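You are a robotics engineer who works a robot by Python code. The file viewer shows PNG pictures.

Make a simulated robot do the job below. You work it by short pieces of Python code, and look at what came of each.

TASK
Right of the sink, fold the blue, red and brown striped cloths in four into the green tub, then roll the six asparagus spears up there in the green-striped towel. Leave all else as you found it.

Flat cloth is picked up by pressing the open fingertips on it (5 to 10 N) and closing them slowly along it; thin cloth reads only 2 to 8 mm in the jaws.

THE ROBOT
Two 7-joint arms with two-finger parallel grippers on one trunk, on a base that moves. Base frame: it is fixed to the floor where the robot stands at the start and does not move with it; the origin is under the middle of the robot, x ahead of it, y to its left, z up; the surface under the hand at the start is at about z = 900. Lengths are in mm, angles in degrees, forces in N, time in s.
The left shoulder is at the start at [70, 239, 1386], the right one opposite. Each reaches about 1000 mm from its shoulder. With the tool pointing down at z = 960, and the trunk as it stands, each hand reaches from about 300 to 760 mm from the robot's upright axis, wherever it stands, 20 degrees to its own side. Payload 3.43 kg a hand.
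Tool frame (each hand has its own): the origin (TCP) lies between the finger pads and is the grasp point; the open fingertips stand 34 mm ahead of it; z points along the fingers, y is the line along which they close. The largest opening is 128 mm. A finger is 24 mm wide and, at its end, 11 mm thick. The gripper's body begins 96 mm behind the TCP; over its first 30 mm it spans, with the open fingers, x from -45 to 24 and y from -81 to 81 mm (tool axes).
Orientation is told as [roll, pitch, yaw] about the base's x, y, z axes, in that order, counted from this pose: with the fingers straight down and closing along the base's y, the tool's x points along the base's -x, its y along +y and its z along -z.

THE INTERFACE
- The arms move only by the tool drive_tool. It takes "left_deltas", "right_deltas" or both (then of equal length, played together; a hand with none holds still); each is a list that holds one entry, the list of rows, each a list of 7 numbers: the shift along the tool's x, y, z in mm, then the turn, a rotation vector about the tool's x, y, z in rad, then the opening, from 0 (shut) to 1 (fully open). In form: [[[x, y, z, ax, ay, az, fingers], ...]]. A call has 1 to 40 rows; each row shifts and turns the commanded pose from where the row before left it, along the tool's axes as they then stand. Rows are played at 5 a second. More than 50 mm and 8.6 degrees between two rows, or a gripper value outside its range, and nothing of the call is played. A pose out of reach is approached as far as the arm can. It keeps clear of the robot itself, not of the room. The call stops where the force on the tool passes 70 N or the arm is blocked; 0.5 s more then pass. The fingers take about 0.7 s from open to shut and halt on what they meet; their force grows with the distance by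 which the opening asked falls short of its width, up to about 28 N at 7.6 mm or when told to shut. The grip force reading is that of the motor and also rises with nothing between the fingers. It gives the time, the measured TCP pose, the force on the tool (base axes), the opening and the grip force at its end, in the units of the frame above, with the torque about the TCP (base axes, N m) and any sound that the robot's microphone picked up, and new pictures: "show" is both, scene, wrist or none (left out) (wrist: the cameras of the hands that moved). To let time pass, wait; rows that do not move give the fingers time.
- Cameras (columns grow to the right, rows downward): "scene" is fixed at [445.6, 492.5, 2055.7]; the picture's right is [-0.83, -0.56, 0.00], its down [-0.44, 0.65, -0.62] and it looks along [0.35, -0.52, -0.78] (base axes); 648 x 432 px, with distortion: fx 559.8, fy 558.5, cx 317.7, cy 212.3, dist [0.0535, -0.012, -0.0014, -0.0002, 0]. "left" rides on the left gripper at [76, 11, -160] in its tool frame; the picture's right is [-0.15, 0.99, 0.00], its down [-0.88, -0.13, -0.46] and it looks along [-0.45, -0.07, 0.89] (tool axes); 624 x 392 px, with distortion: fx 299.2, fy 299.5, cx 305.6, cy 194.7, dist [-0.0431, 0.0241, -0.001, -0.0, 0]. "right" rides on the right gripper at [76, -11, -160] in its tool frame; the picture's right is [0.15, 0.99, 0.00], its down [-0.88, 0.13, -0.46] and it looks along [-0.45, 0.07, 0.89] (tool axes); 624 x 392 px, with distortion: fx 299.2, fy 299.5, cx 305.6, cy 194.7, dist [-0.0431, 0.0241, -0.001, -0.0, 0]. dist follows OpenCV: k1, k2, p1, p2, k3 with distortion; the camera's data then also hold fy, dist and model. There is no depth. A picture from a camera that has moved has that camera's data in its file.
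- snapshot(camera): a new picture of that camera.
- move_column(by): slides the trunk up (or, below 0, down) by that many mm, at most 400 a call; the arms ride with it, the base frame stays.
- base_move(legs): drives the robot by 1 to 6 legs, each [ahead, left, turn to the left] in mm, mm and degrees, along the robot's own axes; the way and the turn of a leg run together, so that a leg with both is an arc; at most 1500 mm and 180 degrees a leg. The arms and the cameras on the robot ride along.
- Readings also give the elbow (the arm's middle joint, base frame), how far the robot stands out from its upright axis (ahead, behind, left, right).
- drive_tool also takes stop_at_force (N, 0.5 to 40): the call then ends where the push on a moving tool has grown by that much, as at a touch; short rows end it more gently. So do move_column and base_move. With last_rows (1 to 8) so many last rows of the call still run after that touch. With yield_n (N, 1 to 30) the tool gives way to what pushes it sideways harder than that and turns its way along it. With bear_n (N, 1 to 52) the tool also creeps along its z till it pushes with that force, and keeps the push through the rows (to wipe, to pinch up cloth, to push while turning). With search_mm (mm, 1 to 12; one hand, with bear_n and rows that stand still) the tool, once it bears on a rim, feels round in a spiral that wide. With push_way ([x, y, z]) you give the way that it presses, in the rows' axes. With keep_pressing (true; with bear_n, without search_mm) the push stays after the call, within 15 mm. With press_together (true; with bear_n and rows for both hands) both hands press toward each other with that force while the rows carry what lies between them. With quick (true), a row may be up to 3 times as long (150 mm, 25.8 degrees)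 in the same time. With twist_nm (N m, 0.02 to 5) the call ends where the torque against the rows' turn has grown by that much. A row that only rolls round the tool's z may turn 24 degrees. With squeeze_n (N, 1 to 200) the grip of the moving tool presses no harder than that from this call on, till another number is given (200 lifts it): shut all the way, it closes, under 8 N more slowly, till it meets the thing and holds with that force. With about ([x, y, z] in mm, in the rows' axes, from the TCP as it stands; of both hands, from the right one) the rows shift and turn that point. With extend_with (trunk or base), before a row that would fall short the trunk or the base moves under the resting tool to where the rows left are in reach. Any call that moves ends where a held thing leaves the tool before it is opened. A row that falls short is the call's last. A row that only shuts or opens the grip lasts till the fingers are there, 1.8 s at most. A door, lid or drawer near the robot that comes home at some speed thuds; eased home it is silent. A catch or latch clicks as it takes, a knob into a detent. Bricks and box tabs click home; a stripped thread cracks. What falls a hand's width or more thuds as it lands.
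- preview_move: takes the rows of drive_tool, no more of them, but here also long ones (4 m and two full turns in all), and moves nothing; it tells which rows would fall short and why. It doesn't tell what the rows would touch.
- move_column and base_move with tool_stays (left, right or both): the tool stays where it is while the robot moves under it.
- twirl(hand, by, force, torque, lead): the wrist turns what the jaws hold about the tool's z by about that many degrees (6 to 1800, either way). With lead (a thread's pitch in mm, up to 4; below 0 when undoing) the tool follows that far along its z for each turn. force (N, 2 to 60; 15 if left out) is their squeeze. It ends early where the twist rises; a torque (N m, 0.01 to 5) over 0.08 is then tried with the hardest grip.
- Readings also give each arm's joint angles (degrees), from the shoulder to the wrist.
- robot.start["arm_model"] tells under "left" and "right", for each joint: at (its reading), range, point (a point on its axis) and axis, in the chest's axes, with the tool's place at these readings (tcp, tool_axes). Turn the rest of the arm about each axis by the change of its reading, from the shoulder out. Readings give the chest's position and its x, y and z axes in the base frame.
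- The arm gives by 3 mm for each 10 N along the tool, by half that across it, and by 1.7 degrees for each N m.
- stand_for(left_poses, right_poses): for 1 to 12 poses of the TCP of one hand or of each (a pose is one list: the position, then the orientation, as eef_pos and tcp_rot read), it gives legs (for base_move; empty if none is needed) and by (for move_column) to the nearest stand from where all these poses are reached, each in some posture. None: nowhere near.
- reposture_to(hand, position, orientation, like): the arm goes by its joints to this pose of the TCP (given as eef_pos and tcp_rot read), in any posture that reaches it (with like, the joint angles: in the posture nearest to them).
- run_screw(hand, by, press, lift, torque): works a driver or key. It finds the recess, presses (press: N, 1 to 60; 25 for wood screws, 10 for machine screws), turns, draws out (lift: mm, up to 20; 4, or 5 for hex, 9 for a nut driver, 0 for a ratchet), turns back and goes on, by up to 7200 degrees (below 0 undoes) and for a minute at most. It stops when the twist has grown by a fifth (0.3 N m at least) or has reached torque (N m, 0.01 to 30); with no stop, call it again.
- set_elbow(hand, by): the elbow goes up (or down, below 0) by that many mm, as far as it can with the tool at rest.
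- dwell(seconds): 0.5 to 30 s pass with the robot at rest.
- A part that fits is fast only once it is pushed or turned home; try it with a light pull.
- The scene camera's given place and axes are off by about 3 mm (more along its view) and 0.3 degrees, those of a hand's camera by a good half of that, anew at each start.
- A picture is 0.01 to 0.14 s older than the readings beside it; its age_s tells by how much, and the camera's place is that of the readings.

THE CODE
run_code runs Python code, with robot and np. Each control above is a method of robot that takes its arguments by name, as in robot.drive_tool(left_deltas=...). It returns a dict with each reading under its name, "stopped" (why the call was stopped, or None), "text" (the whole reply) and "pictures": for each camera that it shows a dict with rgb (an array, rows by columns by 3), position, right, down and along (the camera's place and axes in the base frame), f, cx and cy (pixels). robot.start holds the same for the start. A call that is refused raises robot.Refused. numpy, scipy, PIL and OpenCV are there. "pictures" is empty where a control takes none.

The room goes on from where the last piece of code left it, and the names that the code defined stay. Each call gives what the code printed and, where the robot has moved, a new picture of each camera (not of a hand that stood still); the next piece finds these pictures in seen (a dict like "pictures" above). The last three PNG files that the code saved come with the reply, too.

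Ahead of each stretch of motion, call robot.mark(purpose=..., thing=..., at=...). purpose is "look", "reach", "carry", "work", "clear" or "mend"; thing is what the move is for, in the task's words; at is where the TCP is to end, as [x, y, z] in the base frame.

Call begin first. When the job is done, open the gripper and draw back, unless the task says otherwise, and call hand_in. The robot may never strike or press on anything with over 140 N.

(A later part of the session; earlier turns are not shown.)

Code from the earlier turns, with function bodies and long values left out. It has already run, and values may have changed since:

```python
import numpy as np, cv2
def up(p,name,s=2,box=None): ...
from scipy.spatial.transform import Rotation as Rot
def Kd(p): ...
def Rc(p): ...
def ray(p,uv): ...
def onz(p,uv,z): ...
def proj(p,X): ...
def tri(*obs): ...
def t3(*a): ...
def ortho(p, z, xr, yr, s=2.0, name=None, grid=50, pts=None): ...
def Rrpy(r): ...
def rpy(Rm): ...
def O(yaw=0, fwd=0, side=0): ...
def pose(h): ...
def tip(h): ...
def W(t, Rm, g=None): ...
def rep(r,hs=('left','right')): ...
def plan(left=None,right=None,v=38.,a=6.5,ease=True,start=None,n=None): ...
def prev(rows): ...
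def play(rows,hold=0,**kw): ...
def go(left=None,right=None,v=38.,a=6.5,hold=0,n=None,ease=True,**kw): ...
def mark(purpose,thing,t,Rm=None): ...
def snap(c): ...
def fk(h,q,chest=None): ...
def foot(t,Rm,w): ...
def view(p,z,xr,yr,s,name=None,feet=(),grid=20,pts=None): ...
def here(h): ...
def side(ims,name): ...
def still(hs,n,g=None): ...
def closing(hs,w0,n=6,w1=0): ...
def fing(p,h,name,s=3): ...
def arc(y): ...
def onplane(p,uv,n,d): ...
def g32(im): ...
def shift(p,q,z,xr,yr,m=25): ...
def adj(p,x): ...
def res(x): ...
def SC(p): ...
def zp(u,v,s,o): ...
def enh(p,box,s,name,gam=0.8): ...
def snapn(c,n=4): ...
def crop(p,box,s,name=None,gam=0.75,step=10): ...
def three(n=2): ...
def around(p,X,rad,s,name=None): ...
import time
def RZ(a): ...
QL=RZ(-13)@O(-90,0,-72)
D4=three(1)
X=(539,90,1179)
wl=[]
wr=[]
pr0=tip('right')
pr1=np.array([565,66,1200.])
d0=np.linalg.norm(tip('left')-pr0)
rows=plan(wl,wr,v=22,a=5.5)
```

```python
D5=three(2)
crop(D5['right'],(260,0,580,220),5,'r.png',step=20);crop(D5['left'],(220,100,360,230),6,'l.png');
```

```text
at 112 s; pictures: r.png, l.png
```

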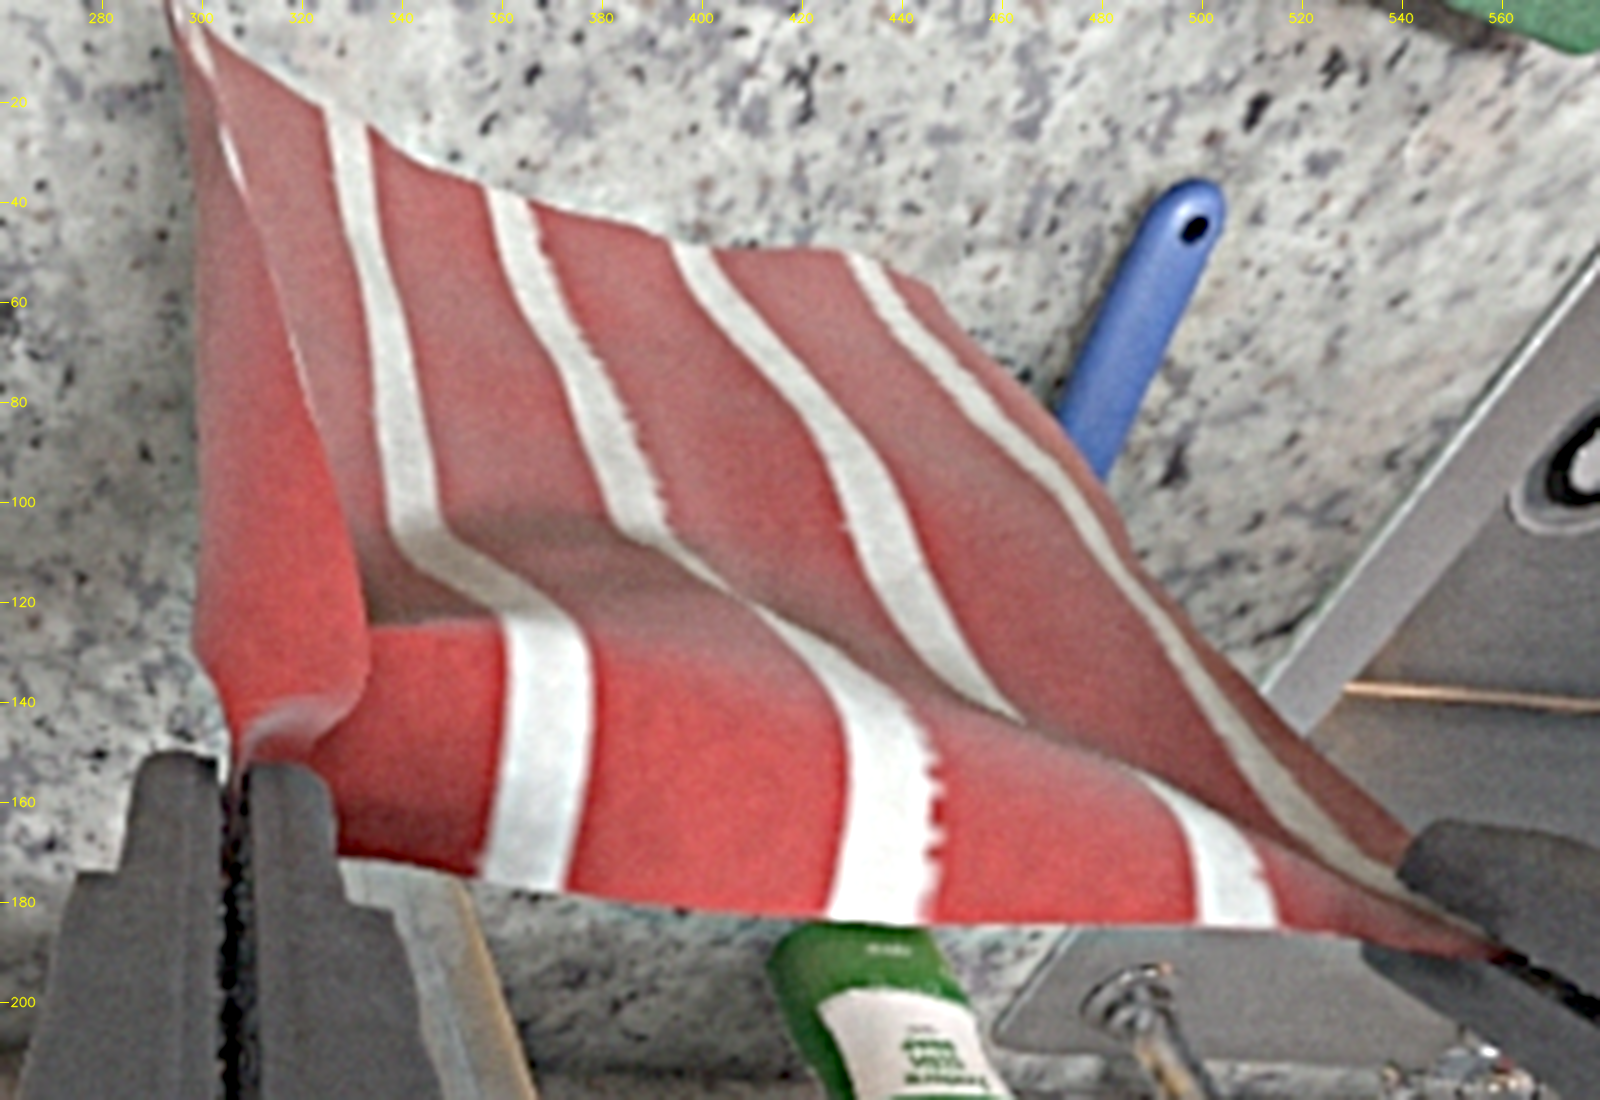

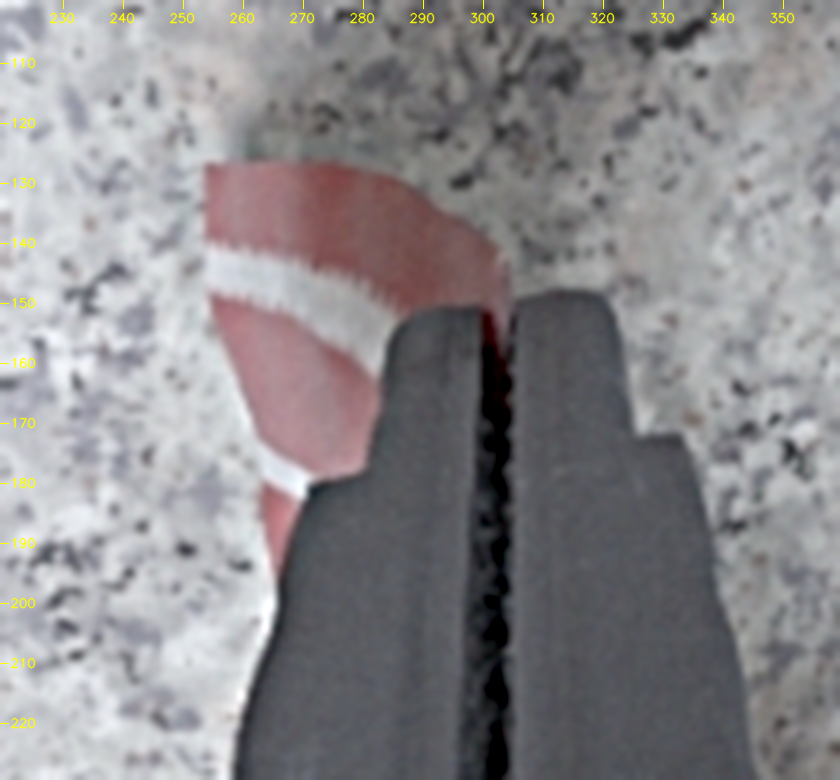

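```python
l,rr=D5['left'],D5['right']
K3=tri((l,(254,126.5)),(rr,(446,57)));print(K3,np.linalg.norm(K3[0]-tip('left')))
print('S1 bottom',tri((l,(254,144.5)),(rr,(432,50.5))))
print('S2 bottom',tri((l,(263,174)),(rr,(398,48.5))))
for uv in [(398,48.5),(361,38),(329,23),(298,5)]: print(uv,onz(rr,uv,K3[0][2]).round())
crop(D5['scene'],(340,310,450,432),7,'s.png');
```

```text
(array([569.7, 269.2, 959.3]), [0.6, 0.6]) 241.41034898012592
S1 bottom (array([563.3, 244.9, 961.4]), [0.7, 0.7])
S2 bottom (array([566.3, 198.9, 960.6]), [0.3, 0.3])
(398, 48.5) [566. 200. 959.]
(361, 38) [560. 147. 959.]
(329, 23) [547. 104. 959.]
(298, 5) [533.  64. 959.]
at 112 s; pictures: s.png
```

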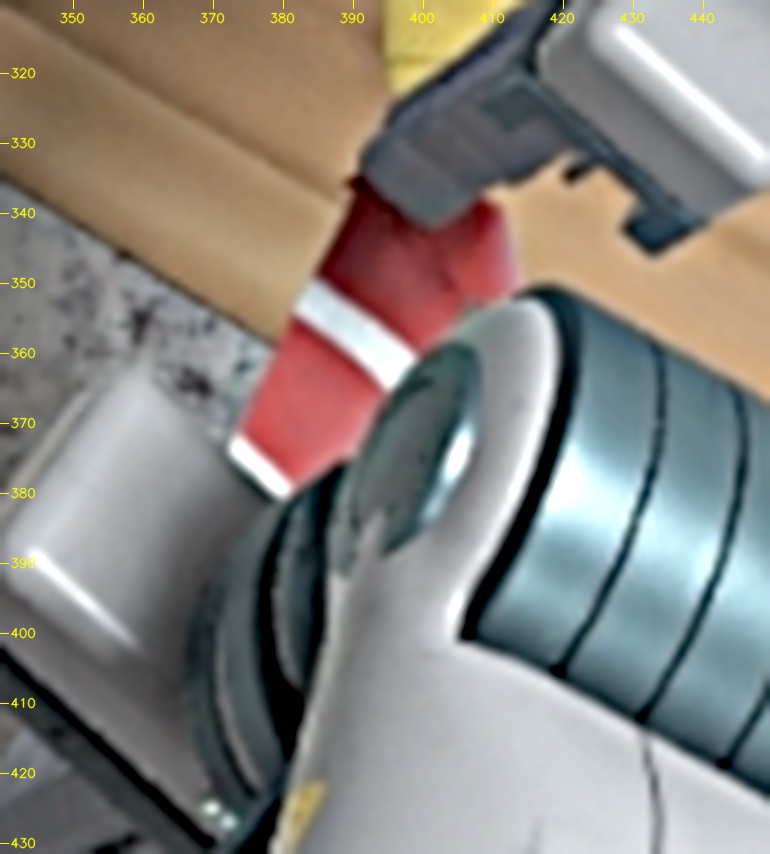

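```python
mark('work','red striped cloth',(540,55,1195))
pl0=tip('left');pl1=np.array([540,190,1335.])
wl=[];wr=[]
for f in (0.5,1.0):
    ph=np.radians(90-48*f);pl=pl0+(pl1-pl0)*f;d=196-6*f
    wl.append(W(pl,O(-90,20*(1-f),6+19*f),0))
    wr.append(W(pl+[0,-d*np.sin(ph),-d*np.cos(ph)],O(0,20*(1-f),6+46*f),0))
rows=plan(wl,wr,v=22,a=6);prev(rows)
r=play(rows)
r=play({'right':[[0]*6+[36/128]]})
QR=O(-90,0,70)
rows=plan(None,[W((540,25,1185),O(-25,0,58),40),W((540,40,1125),QR,44)],v=20,a=7.5);prev(rows)
mark('reach','red striped cloth',(540,40,1125),QR)
r=play(rows,hold=3)
```

```text
rows 10 every row is in reach
t 115.7 stopped: None
  left tip [ 540.   190.9 1334.2] rpy [0.3, 24.9, -90.2] F [0.0, -1.3, 0.6] w 1.8 gf 27.6 q [129, 23, -113, 104, 115, -101, -20] elb [392.0, 381.0, 1635.0]
  right tip [ 540.2   63.3 1193.9] rpy [52.0, 0.2, 0.2] F [0.7, -3.5, 0.2] w 2.3 gf 28.1 q [85, 37, -88, 115, -78, 41, -110] elb [431.0, -471.0, 1359.0]
  | left joints allow a turn about the tool's z of: [150.0, -210.0]
  | right joints allow a turn about the tool's z of: [360.0, -60.0]
t 116.4 stopped: None
  right tip [ 540.3   62.5 1194. ] rpy [52.0, 0.2, 0.1] F [0.8, -3.8, -0.9] w 36.4 gf 0.0 q [85, 37, -88, 115, -78, 41, -110] elb [430.0, -471.0, 1359.0]
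  | left_mean force: [-0.01, -1.14, 0.88]
  | right_mean force: [0.85, -3.69, -0.59]
  | right joints allow a turn about the tool's z of: [360.0, -60.0]
rows 14 every row is in reach
t 120.2 stopped: None
  right tip [ 539.9   40.1 1124.7] rpy [0.3, 70.1, -89.9] F [0.8, -4.5, -1.0] w 42.4 gf 0.0 q [71, 44, -91, 111, -50, 24, -64] elb [384.0, -511.0, 1278.0]
  | left_mean force: [0.2, -0.89, 1.21]
  | right_mean force: [0.76, -4.41, -1.01]
  | right joints allow a turn about the tool's z of: [330.0, -120.0]
at 120 s; pictures: scene, right, left
```

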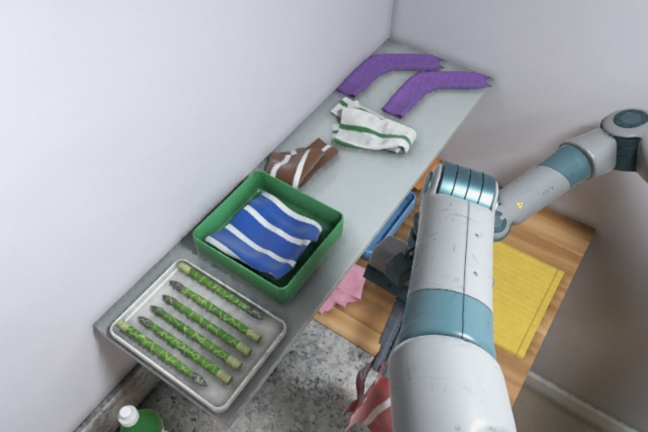

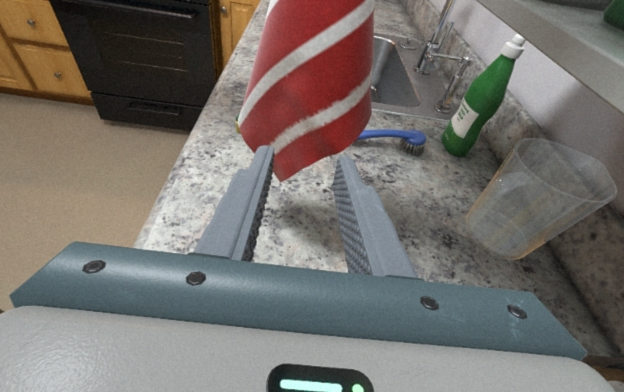

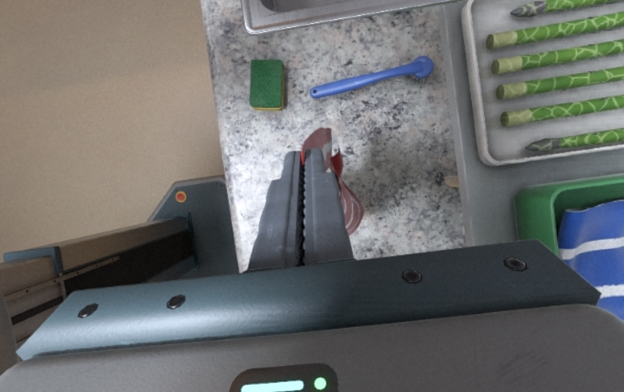

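```python
time.sleep(3)
D6=three(1)
side([crop(D6['scene'],(330,340,420,432),7),crop(D6['left'],(270,110,380,250),5)],'a.png');crop(D6['right'],(200,0,420,200),5,'r.png',step=20);
```

```text
at 123 s; pictures: a.png, r.png
```

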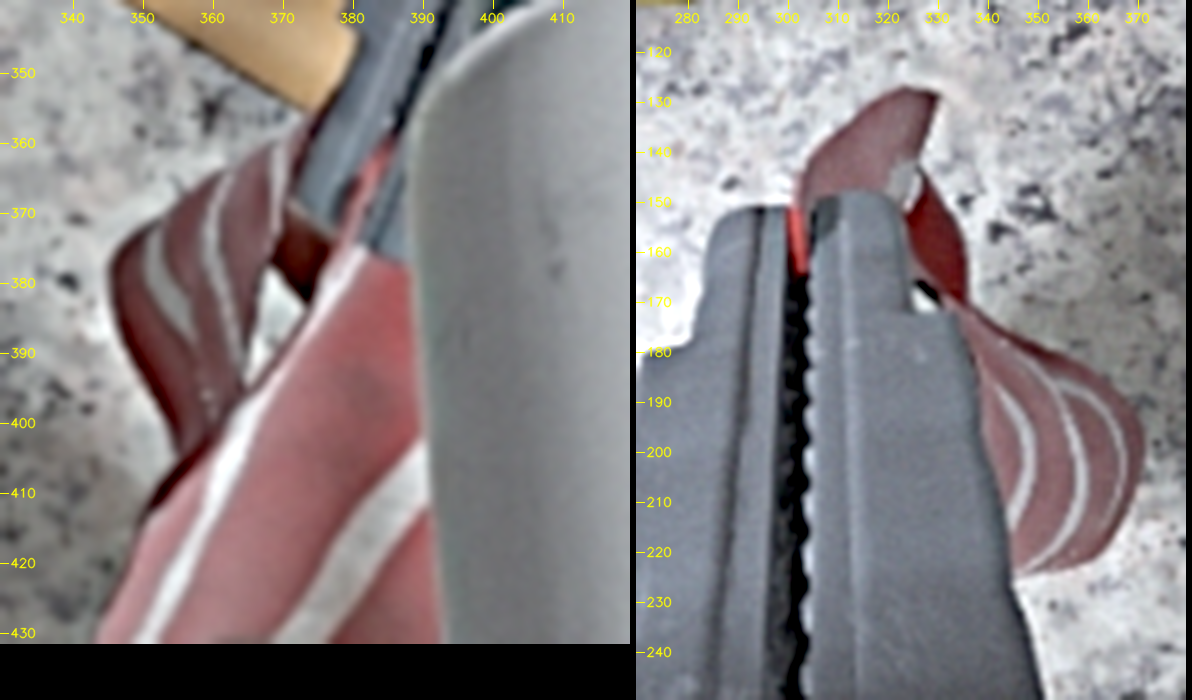

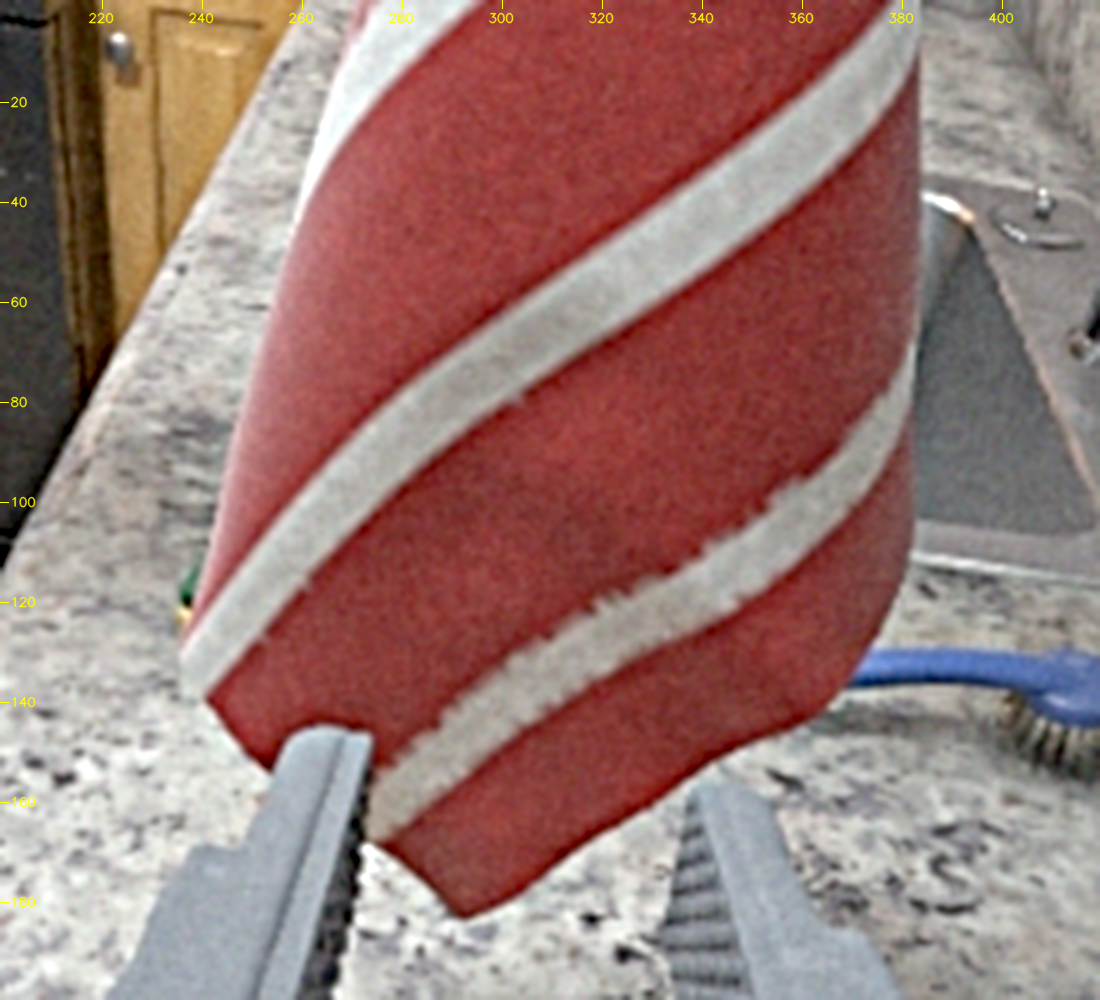

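```python
Q0=pose('left')[1]
for tot,sd in ((150,25),(165,25),(180,25),(170,10),(180,0)):
    wl=[W((540-50*f,190+10*f,1335),RZ(-tot*f)@O(-90,0,25+(sd-25)*f),0) for f in (1/3,2/3,1)]
    rows=plan(wl,None,a=7.5);print(tot,sd);prev(rows)
```

```text
150 25
rows 22 every row is in reach
165 25
rows 24 left hand would fall short: row 24 (row 24: joint 6, 7 at its end (1 is at the shoulder); short by 1.0 mm and 3.0 degrees; another posture of the arm reaches the last pose; with extend_with the robot looks for a place from which the rows are in reach)
180 25
rows 26 left hand would fall short: row 24, 25, 26 (row 24: joint 6, 7 at its end (1 is at the shoulder); short by 2.0 mm and 8.0 degrees; another posture of the arm reaches the last pose; with extend_with the robot looks for a place from which the rows are in reach)
170 10
rows 25 left hand would fall short: row 24, 25 (row 24: joint 6, 7 at its end (1 is at the shoulder); short by 1.0 mm and 3.0 degrees; another posture of the arm reaches the last pose; with extend_with the robot looks for a place from which the rows are in reach)
180 0
rows 26 left hand would fall short: row 24, 25, 26 (row 24: joint 6, 7 at its end (1 is at the shoulder); short by 1.0 mm and 7.0 degrees; another posture of the arm reaches the last pose; with extend_with the robot looks for a place from which the rows are in reach)
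at 123 s; pictures: scene
```

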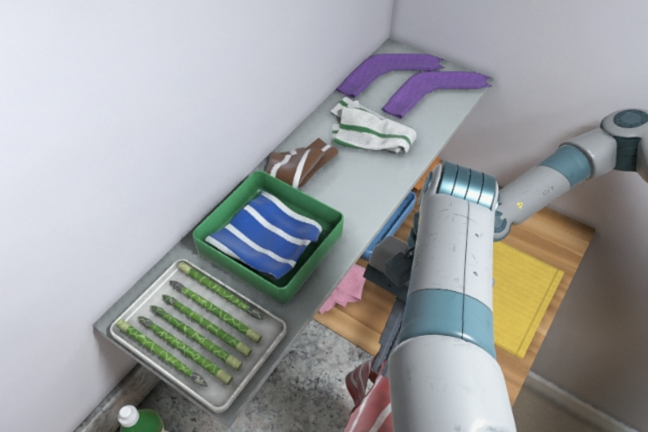

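```python
mark('work','red striped cloth',(510,200,1335))
wl=[W((540-30*f,190+10*f,1335),RZ(-150*f)@O(-90,0,25),0) for f in (1/3,2/3,1)]
r=go(wl,None,a=7,hold=5)
time.sleep(2)
D7=three(1)
side([crop(D7['scene'],(330,330,450,432),7),crop(D7['left'],(270,110,380,250),5)],'a.png');crop(D7['right'],(160,0,420,200),5,'r.png',step=20);
```

```text
t 129.6 stopped: None
  left tip [ 509.8  200.9 1335.2] rpy [0.0, 24.8, 120.2] F [0.7, -0.1, -1.4] w 1.8 gf 27.7 q [114, 59, -86, 123, 111, -78, -172] elb [298.0, 588.0, 1493.0]
  | left_mean force: [0.87, 0.07, -1.24]
  | right_mean force: [0.28, -4.44, -0.7]
  | left joints allow a turn about the tool's z of: [0.0, -360.0]
at 132 s; pictures: scene, left, a.png, r.png
```

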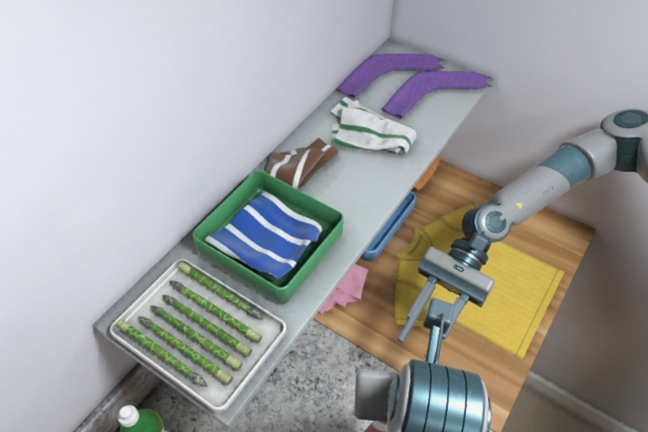

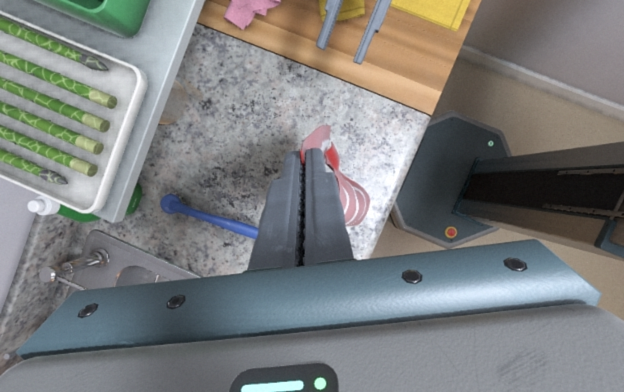

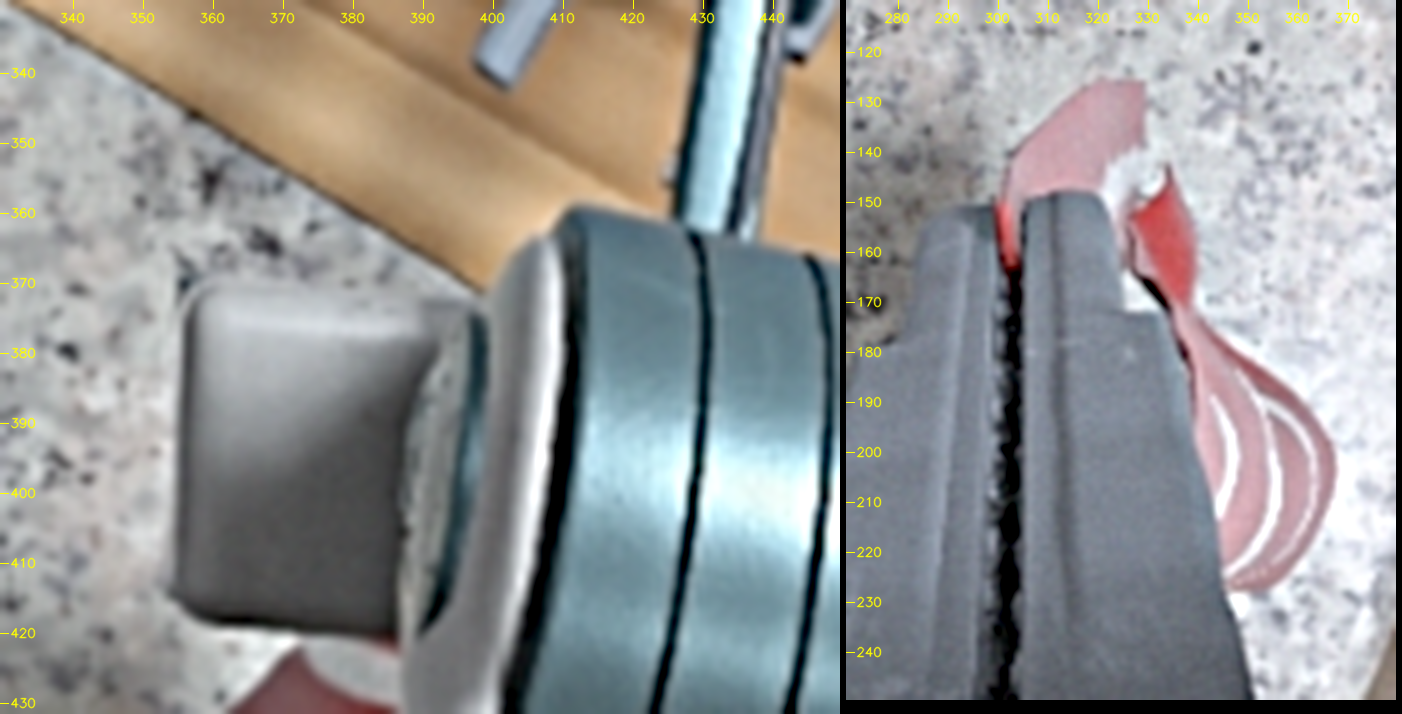

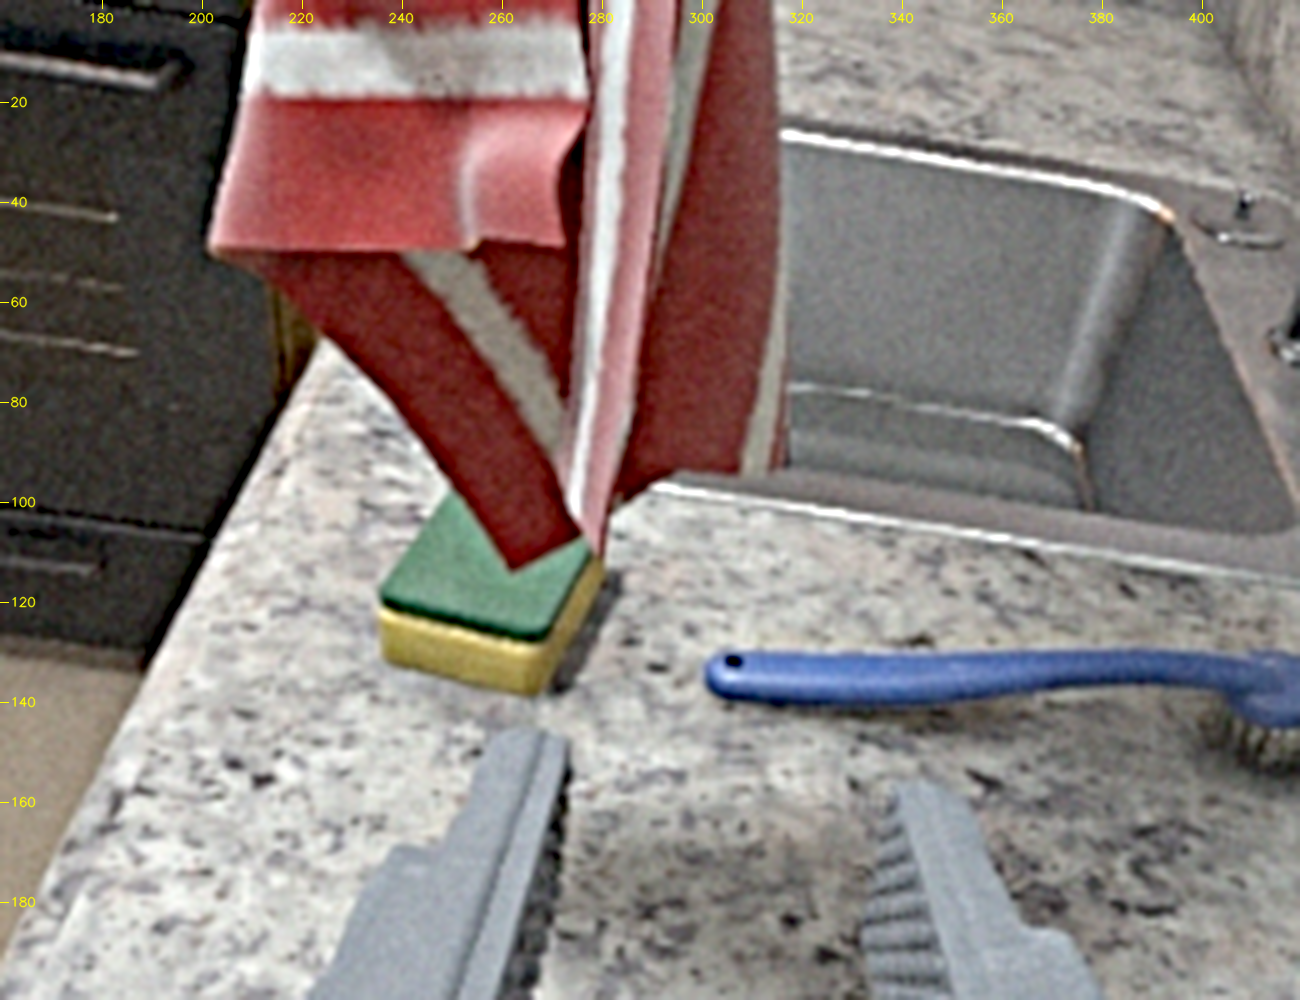

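```python
l,rr=D7['left'],D7['right']
print('K1',tri((l,(333.5,143)),(rr,(272,48.5))))
print('K3',tri((l,(329,126)),(rr,(279,111))))
print('crease',tri((l,(339,160)),(rr,(254,48.5))))
print('bend',tri((l,(367,203)),(rr,(201.5,48))))
for z in (1095,):
    for uv in [(272,48.5),(254,48.5),(230,49),(202,48)]: print(uv,onz(rr,uv,z).round())
crop(l,(300,110,380,240),9,'l.png');
```

```text
K1 (array([ 500.9,  155.6, 1153.1]), [0.4, 0.4])
K3 (array([ 515.3,  129.7, 1107.8]), [2.2, 2.2])
crease (array([ 484.1,  172. , 1143.9]), [2.1, 2.1])
bend (array([ 422.9,  209.8, 1120.1]), [3.4, 3.4])
(272, 48.5) [ 486.  301. 1095.]
(254, 48.5) [ 463.  291. 1095.]
(230, 49) [ 434.  278. 1095.]
(202, 48) [ 401.  268. 1095.]
at 132 s; pictures: l.png
```

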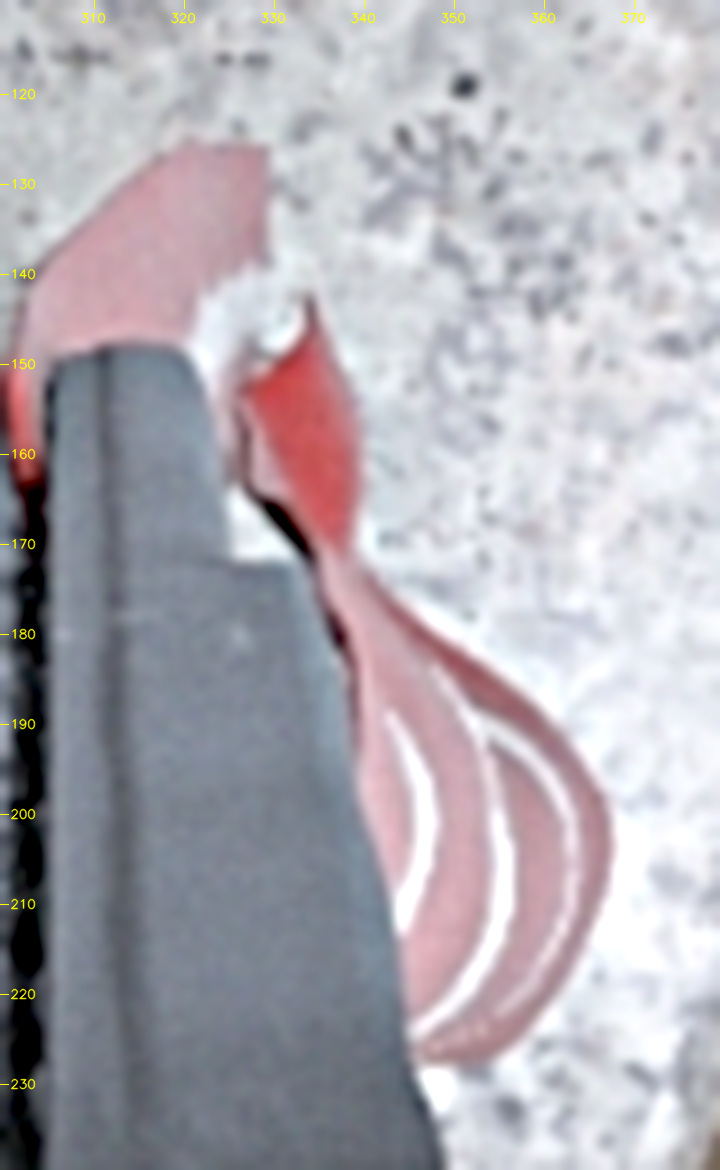

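```python
QR=RZ(10)@O(-90,0,72)
G=np.array([487.2,173.7,1159.]);f=QR[:,2]
mark('reach','red striped cloth',G,QR)
r=go(None,[W(G-f*55,QR,24)],v=18,hold=1)
D8={'right':snapn('right',2),'left':snapn('left',2)}
l,rr=D8['left'],D8['right']
im=crop(rr,(200,20,400,220),6,None)
for dd in (35,55):
    for ff in foot(G-f*(55-dd),QR,24):
        q=((proj(rr,ff)-[200,20]+0.5)*6).round().astype(np.int32);cv2.polylines(im,[q],True,(0,255,255) if dd==35 else (0,255,0),1)
side([im,crop(l,(290,60,390,200),7)],'a.png')
```

```text
t 134.4 stopped: None
  right tip [ 496.8  122.5 1176.1] rpy [0.8, 71.9, -79.1] F [0.4, -4.8, -1.7] w 25.0 gf 0.1 q [76, 34, -91, 110, -48, 26, -61] elb [432.0, -451.0, 1295.0]
  | right joints allow a turn about the tool's z of: [330.0, -130.0]
at 135 s; pictures: scene, right, a.png
```

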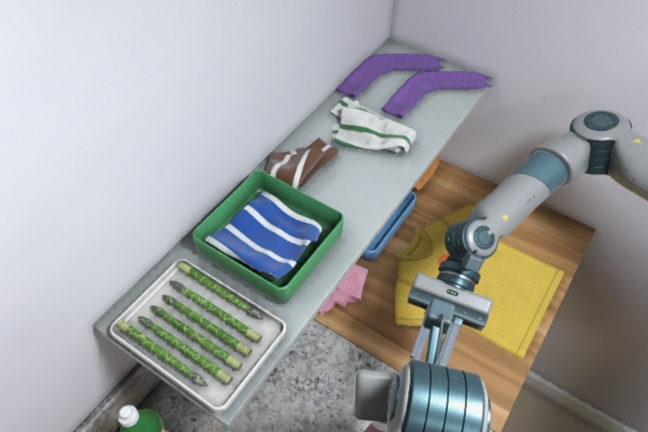

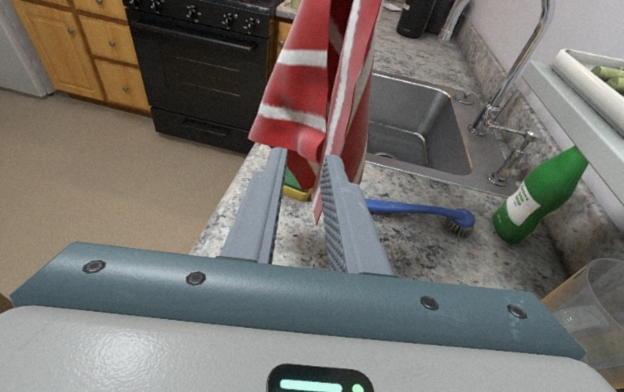

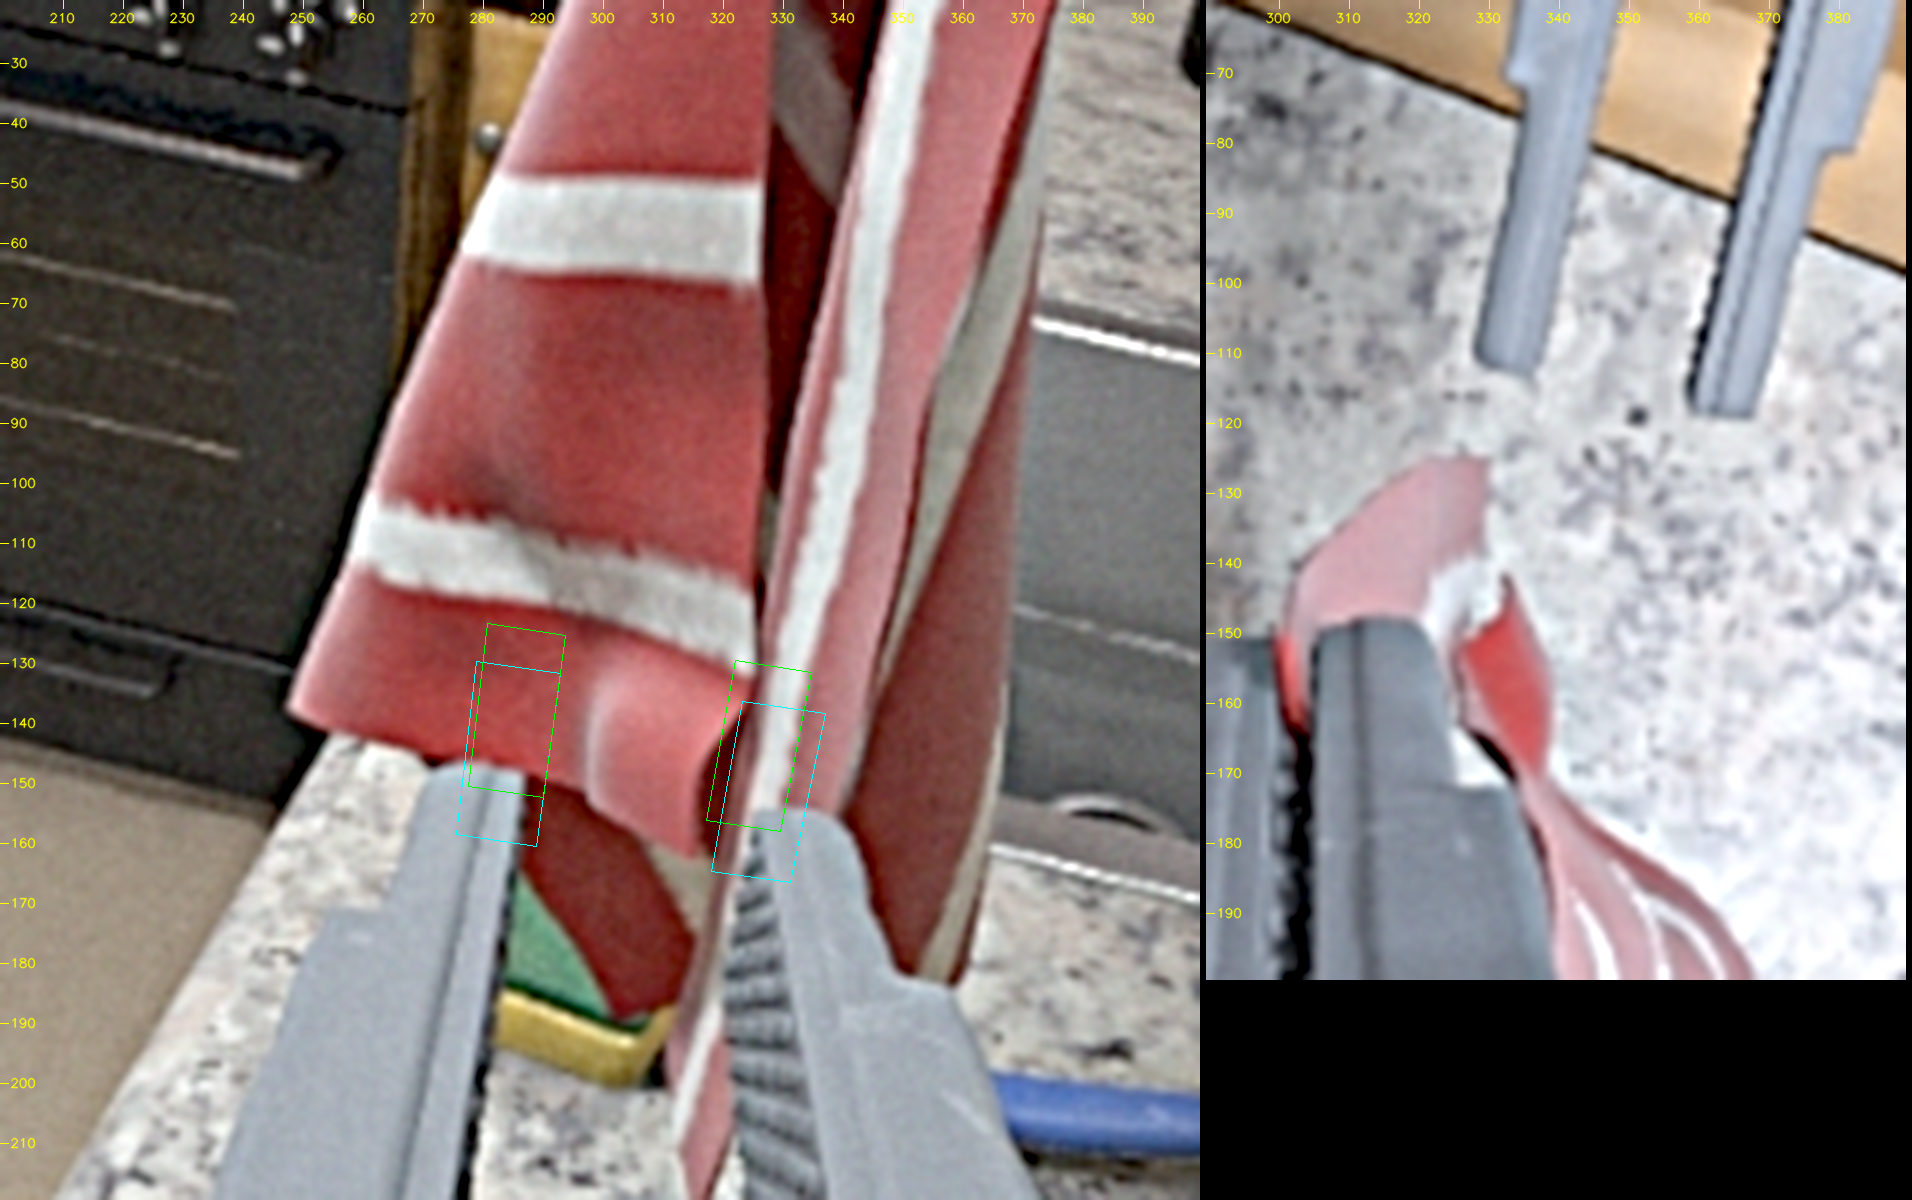

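```python
r7=D7['right']
print('K1',tri((l,(333,142)),(rr,(315.5,162)),(r7,(272,48.5))))
print('K1 stripe end',tri((rr,(325.5,125)),(r7,(276,12))))
print('K1 kink',tri((rr,(316,147)),(r7,(271.5,32)),(l,(325.5,152))))
print('K3',tri((l,(329.5,125.5)),(rr,(316,224)),(r7,(279,111))))
# K3 edge: silhouette points in the new view against the edge in the old one
old=[(275.5,0),(277,22),(276.5,45),(275,70),(273,92),(274,103)]
oldd=np.array([np.interp(np.linspace(0,5,101),range(6),np.array(old)[:,i]) for i in (0,1)]).T
for uv in [(330,100),(327,125),(324,145),(320,170),(311,195)]:
    best=min((tri((rr,uv),(r7,tuple(o))) for o in oldd),key=lambda t:t[1][0]);print(uv,best)
for y in (130,140,150): print(y,[onplane(rr,uv,(0,1,0),y).round() for uv in [(327,125),(324,145),(320,170)]])
print([ (z,onz(l,(329,133),z).round(),onz(l,(327.5,140),z).round()) for z in (1140,1160,1180)])
```

```text
K1 (array([ 501.1,  155.1, 1153.8]), [1.3, 0.9, 0.8])
K1 stripe end (array([ 500.1,  178.5, 1176. ]), [0.4, 0.4])
K1 kink (array([ 500.3,  170.1, 1160.4]), [3.6, 3.0, 5.9])
K3 (array([ 514.7,  129.3, 1108.4]), [2.5, 1.0, 1.7])
(330, 100) (array([ 495. ,  230.6, 1171.9]), [1.6, 1.6])
(327, 125) (array([ 499.6,  203.4, 1161.1]), [0.8, 0.8])
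(324, 145) (array([ 504.4,  141.6, 1182. ]), [0.2, 0.2])
(320, 170) (array([ 506.7,  124. , 1173.1]), [0.0, 0.0])
(311, 195) (array([ 502.8,  162.8, 1108.6]), [0.5, 0.5])
130 [array([ 504.,  130., 1206.]), array([ 505.,  130., 1190.]), array([ 506.,  130., 1168.])]
140 [array([ 504.,  140., 1200.]), array([ 505.,  140., 1183.]), array([ 506.,  140., 1160.])]
150 [array([ 503.,  150., 1194.]), array([ 504.,  150., 1176.]), array([ 506.,  150., 1152.])]
[(1140, array([ 512.,  144., 1140.]), array([ 511.,  154., 1140.])), (1160, array([ 511.,  147., 1160.]), array([ 510.,  156., 1160.])), (1180, array([ 510.,  150., 1180.]), array([ 509.,  159., 1180.]))]
at 135 s; pictures: none, as the robot has not moved
```

```python
QR=RZ(5)@O(-90,0,72)
r=go(None,[W((484,135,1180),QR,24),W((482,160,1173),QR,24),W((495,164,1171),QR,24)],v=[10,9,6],hold=1)
def both(boxr=(230,50,390,210),boxl=(290,90,390,210)):
    D={'right':snapn('right',2),'left':snapn('left',2)}
    side([crop(D['right'],boxr,6),crop(D['left'],boxl,8)],'a.png');return D
D9=both()
```

```text
t 137.5 stopped: None
  right tip [ 495.4  163.3 1171.4] rpy [-0.2, 72.0, -85.4] F [-0.1, -4.5, -1.3] w 25.0 gf 0.1 q [82, 29, -100, 113, -54, 12, -51] elb [455.0, -420.0, 1326.0]
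  | right joints allow a turn about the tool's z of: [340.0, -140.0]
at 138 s; pictures: scene, right, a.png
```

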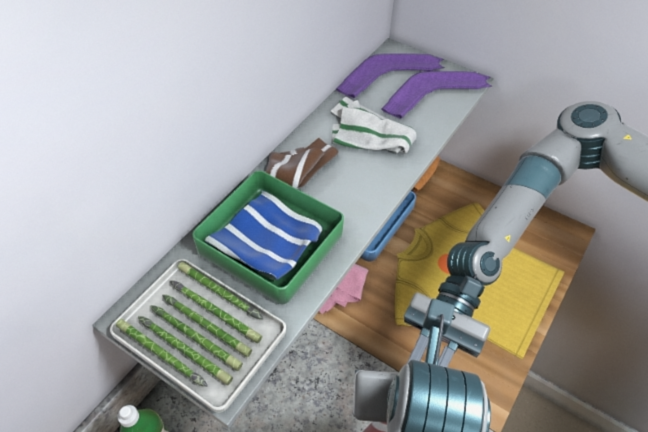

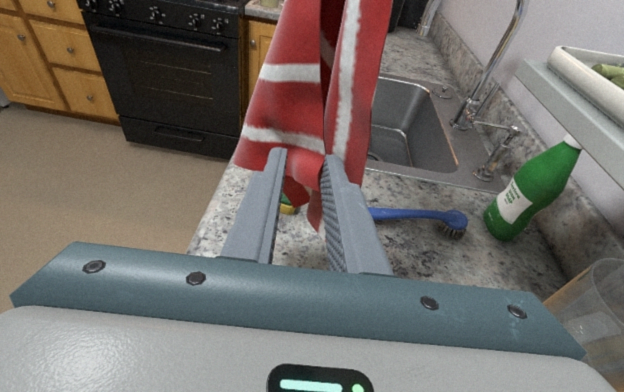

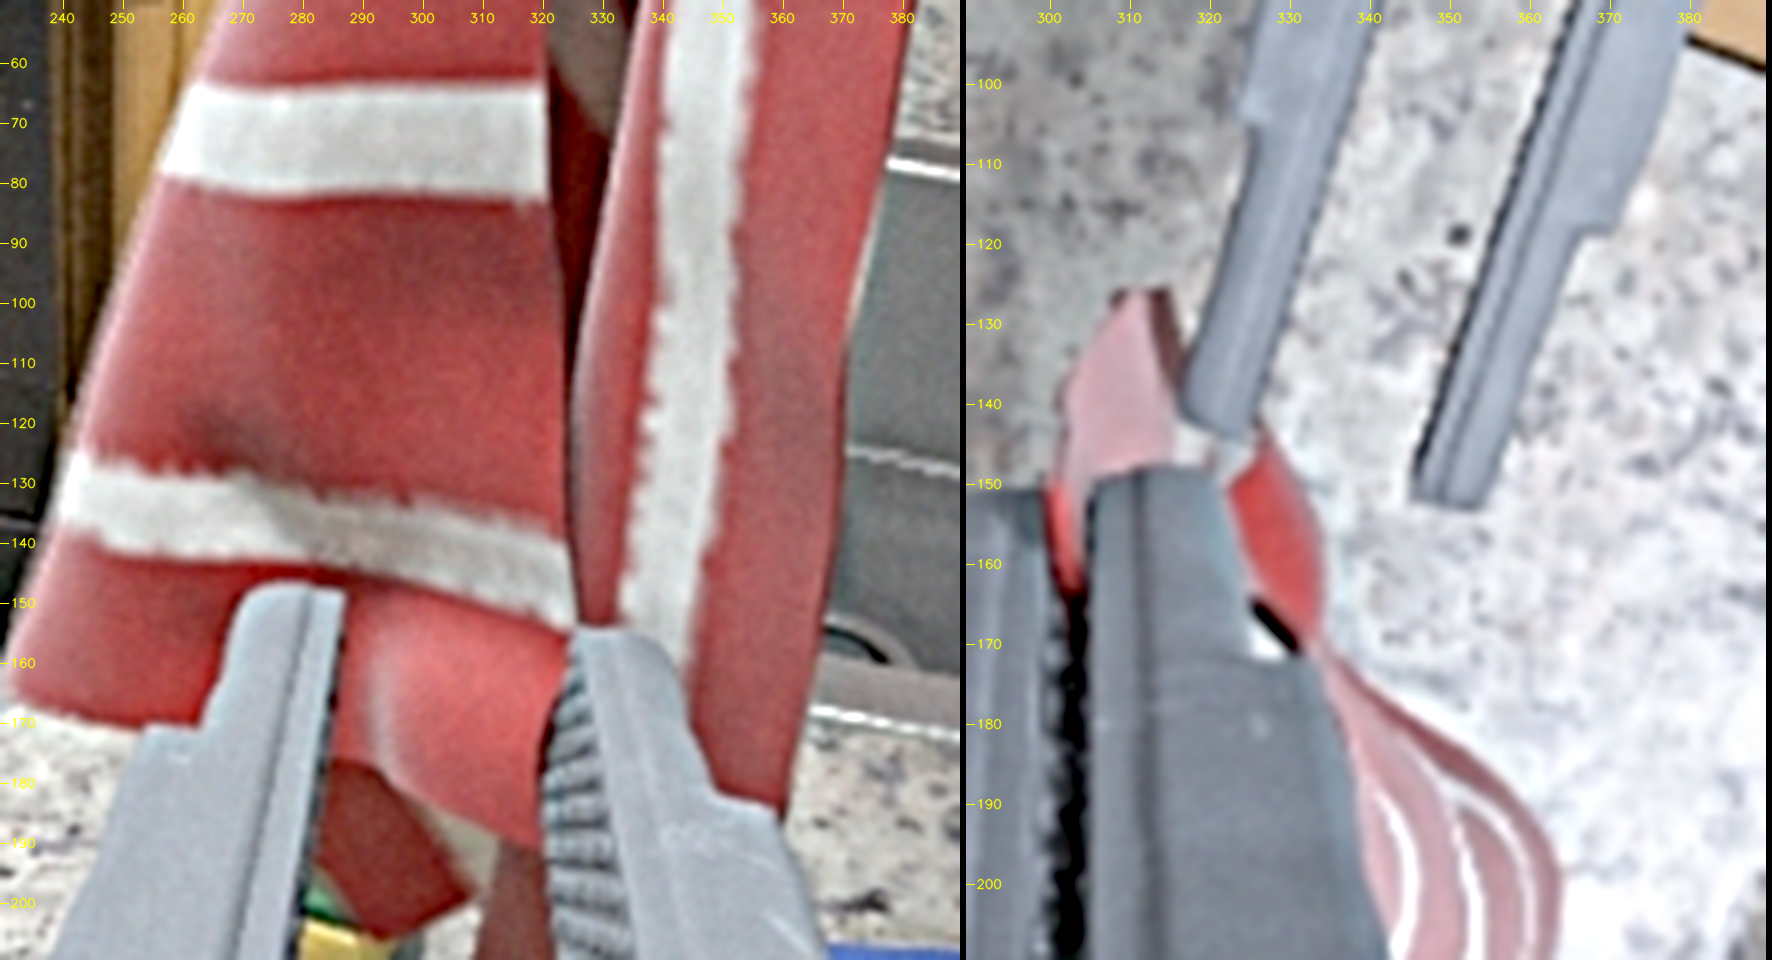

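```python
QR=RZ(18)@O(-90,0,72)
r=go(None,[W((499,172,1168),RZ(8)@O(-90,0,72),24),W((497,186,1163),QR,24)],v=[5,5],hold=1)
D10=both()
```

```text
t 140.4 stopped: None
  right tip [ 496.4  186.  1163.3] rpy [-0.8, 72.3, -72.8] F [0.7, -5.2, -1.4] w 25.0 gf 0.1 q [72, 23, -86, 99, -47, 36, -66] elb [457.0, -378.0, 1264.0]
  | right joints allow a turn about the tool's z of: [320.0, -120.0]
at 141 s; pictures: scene, right, a.png
```

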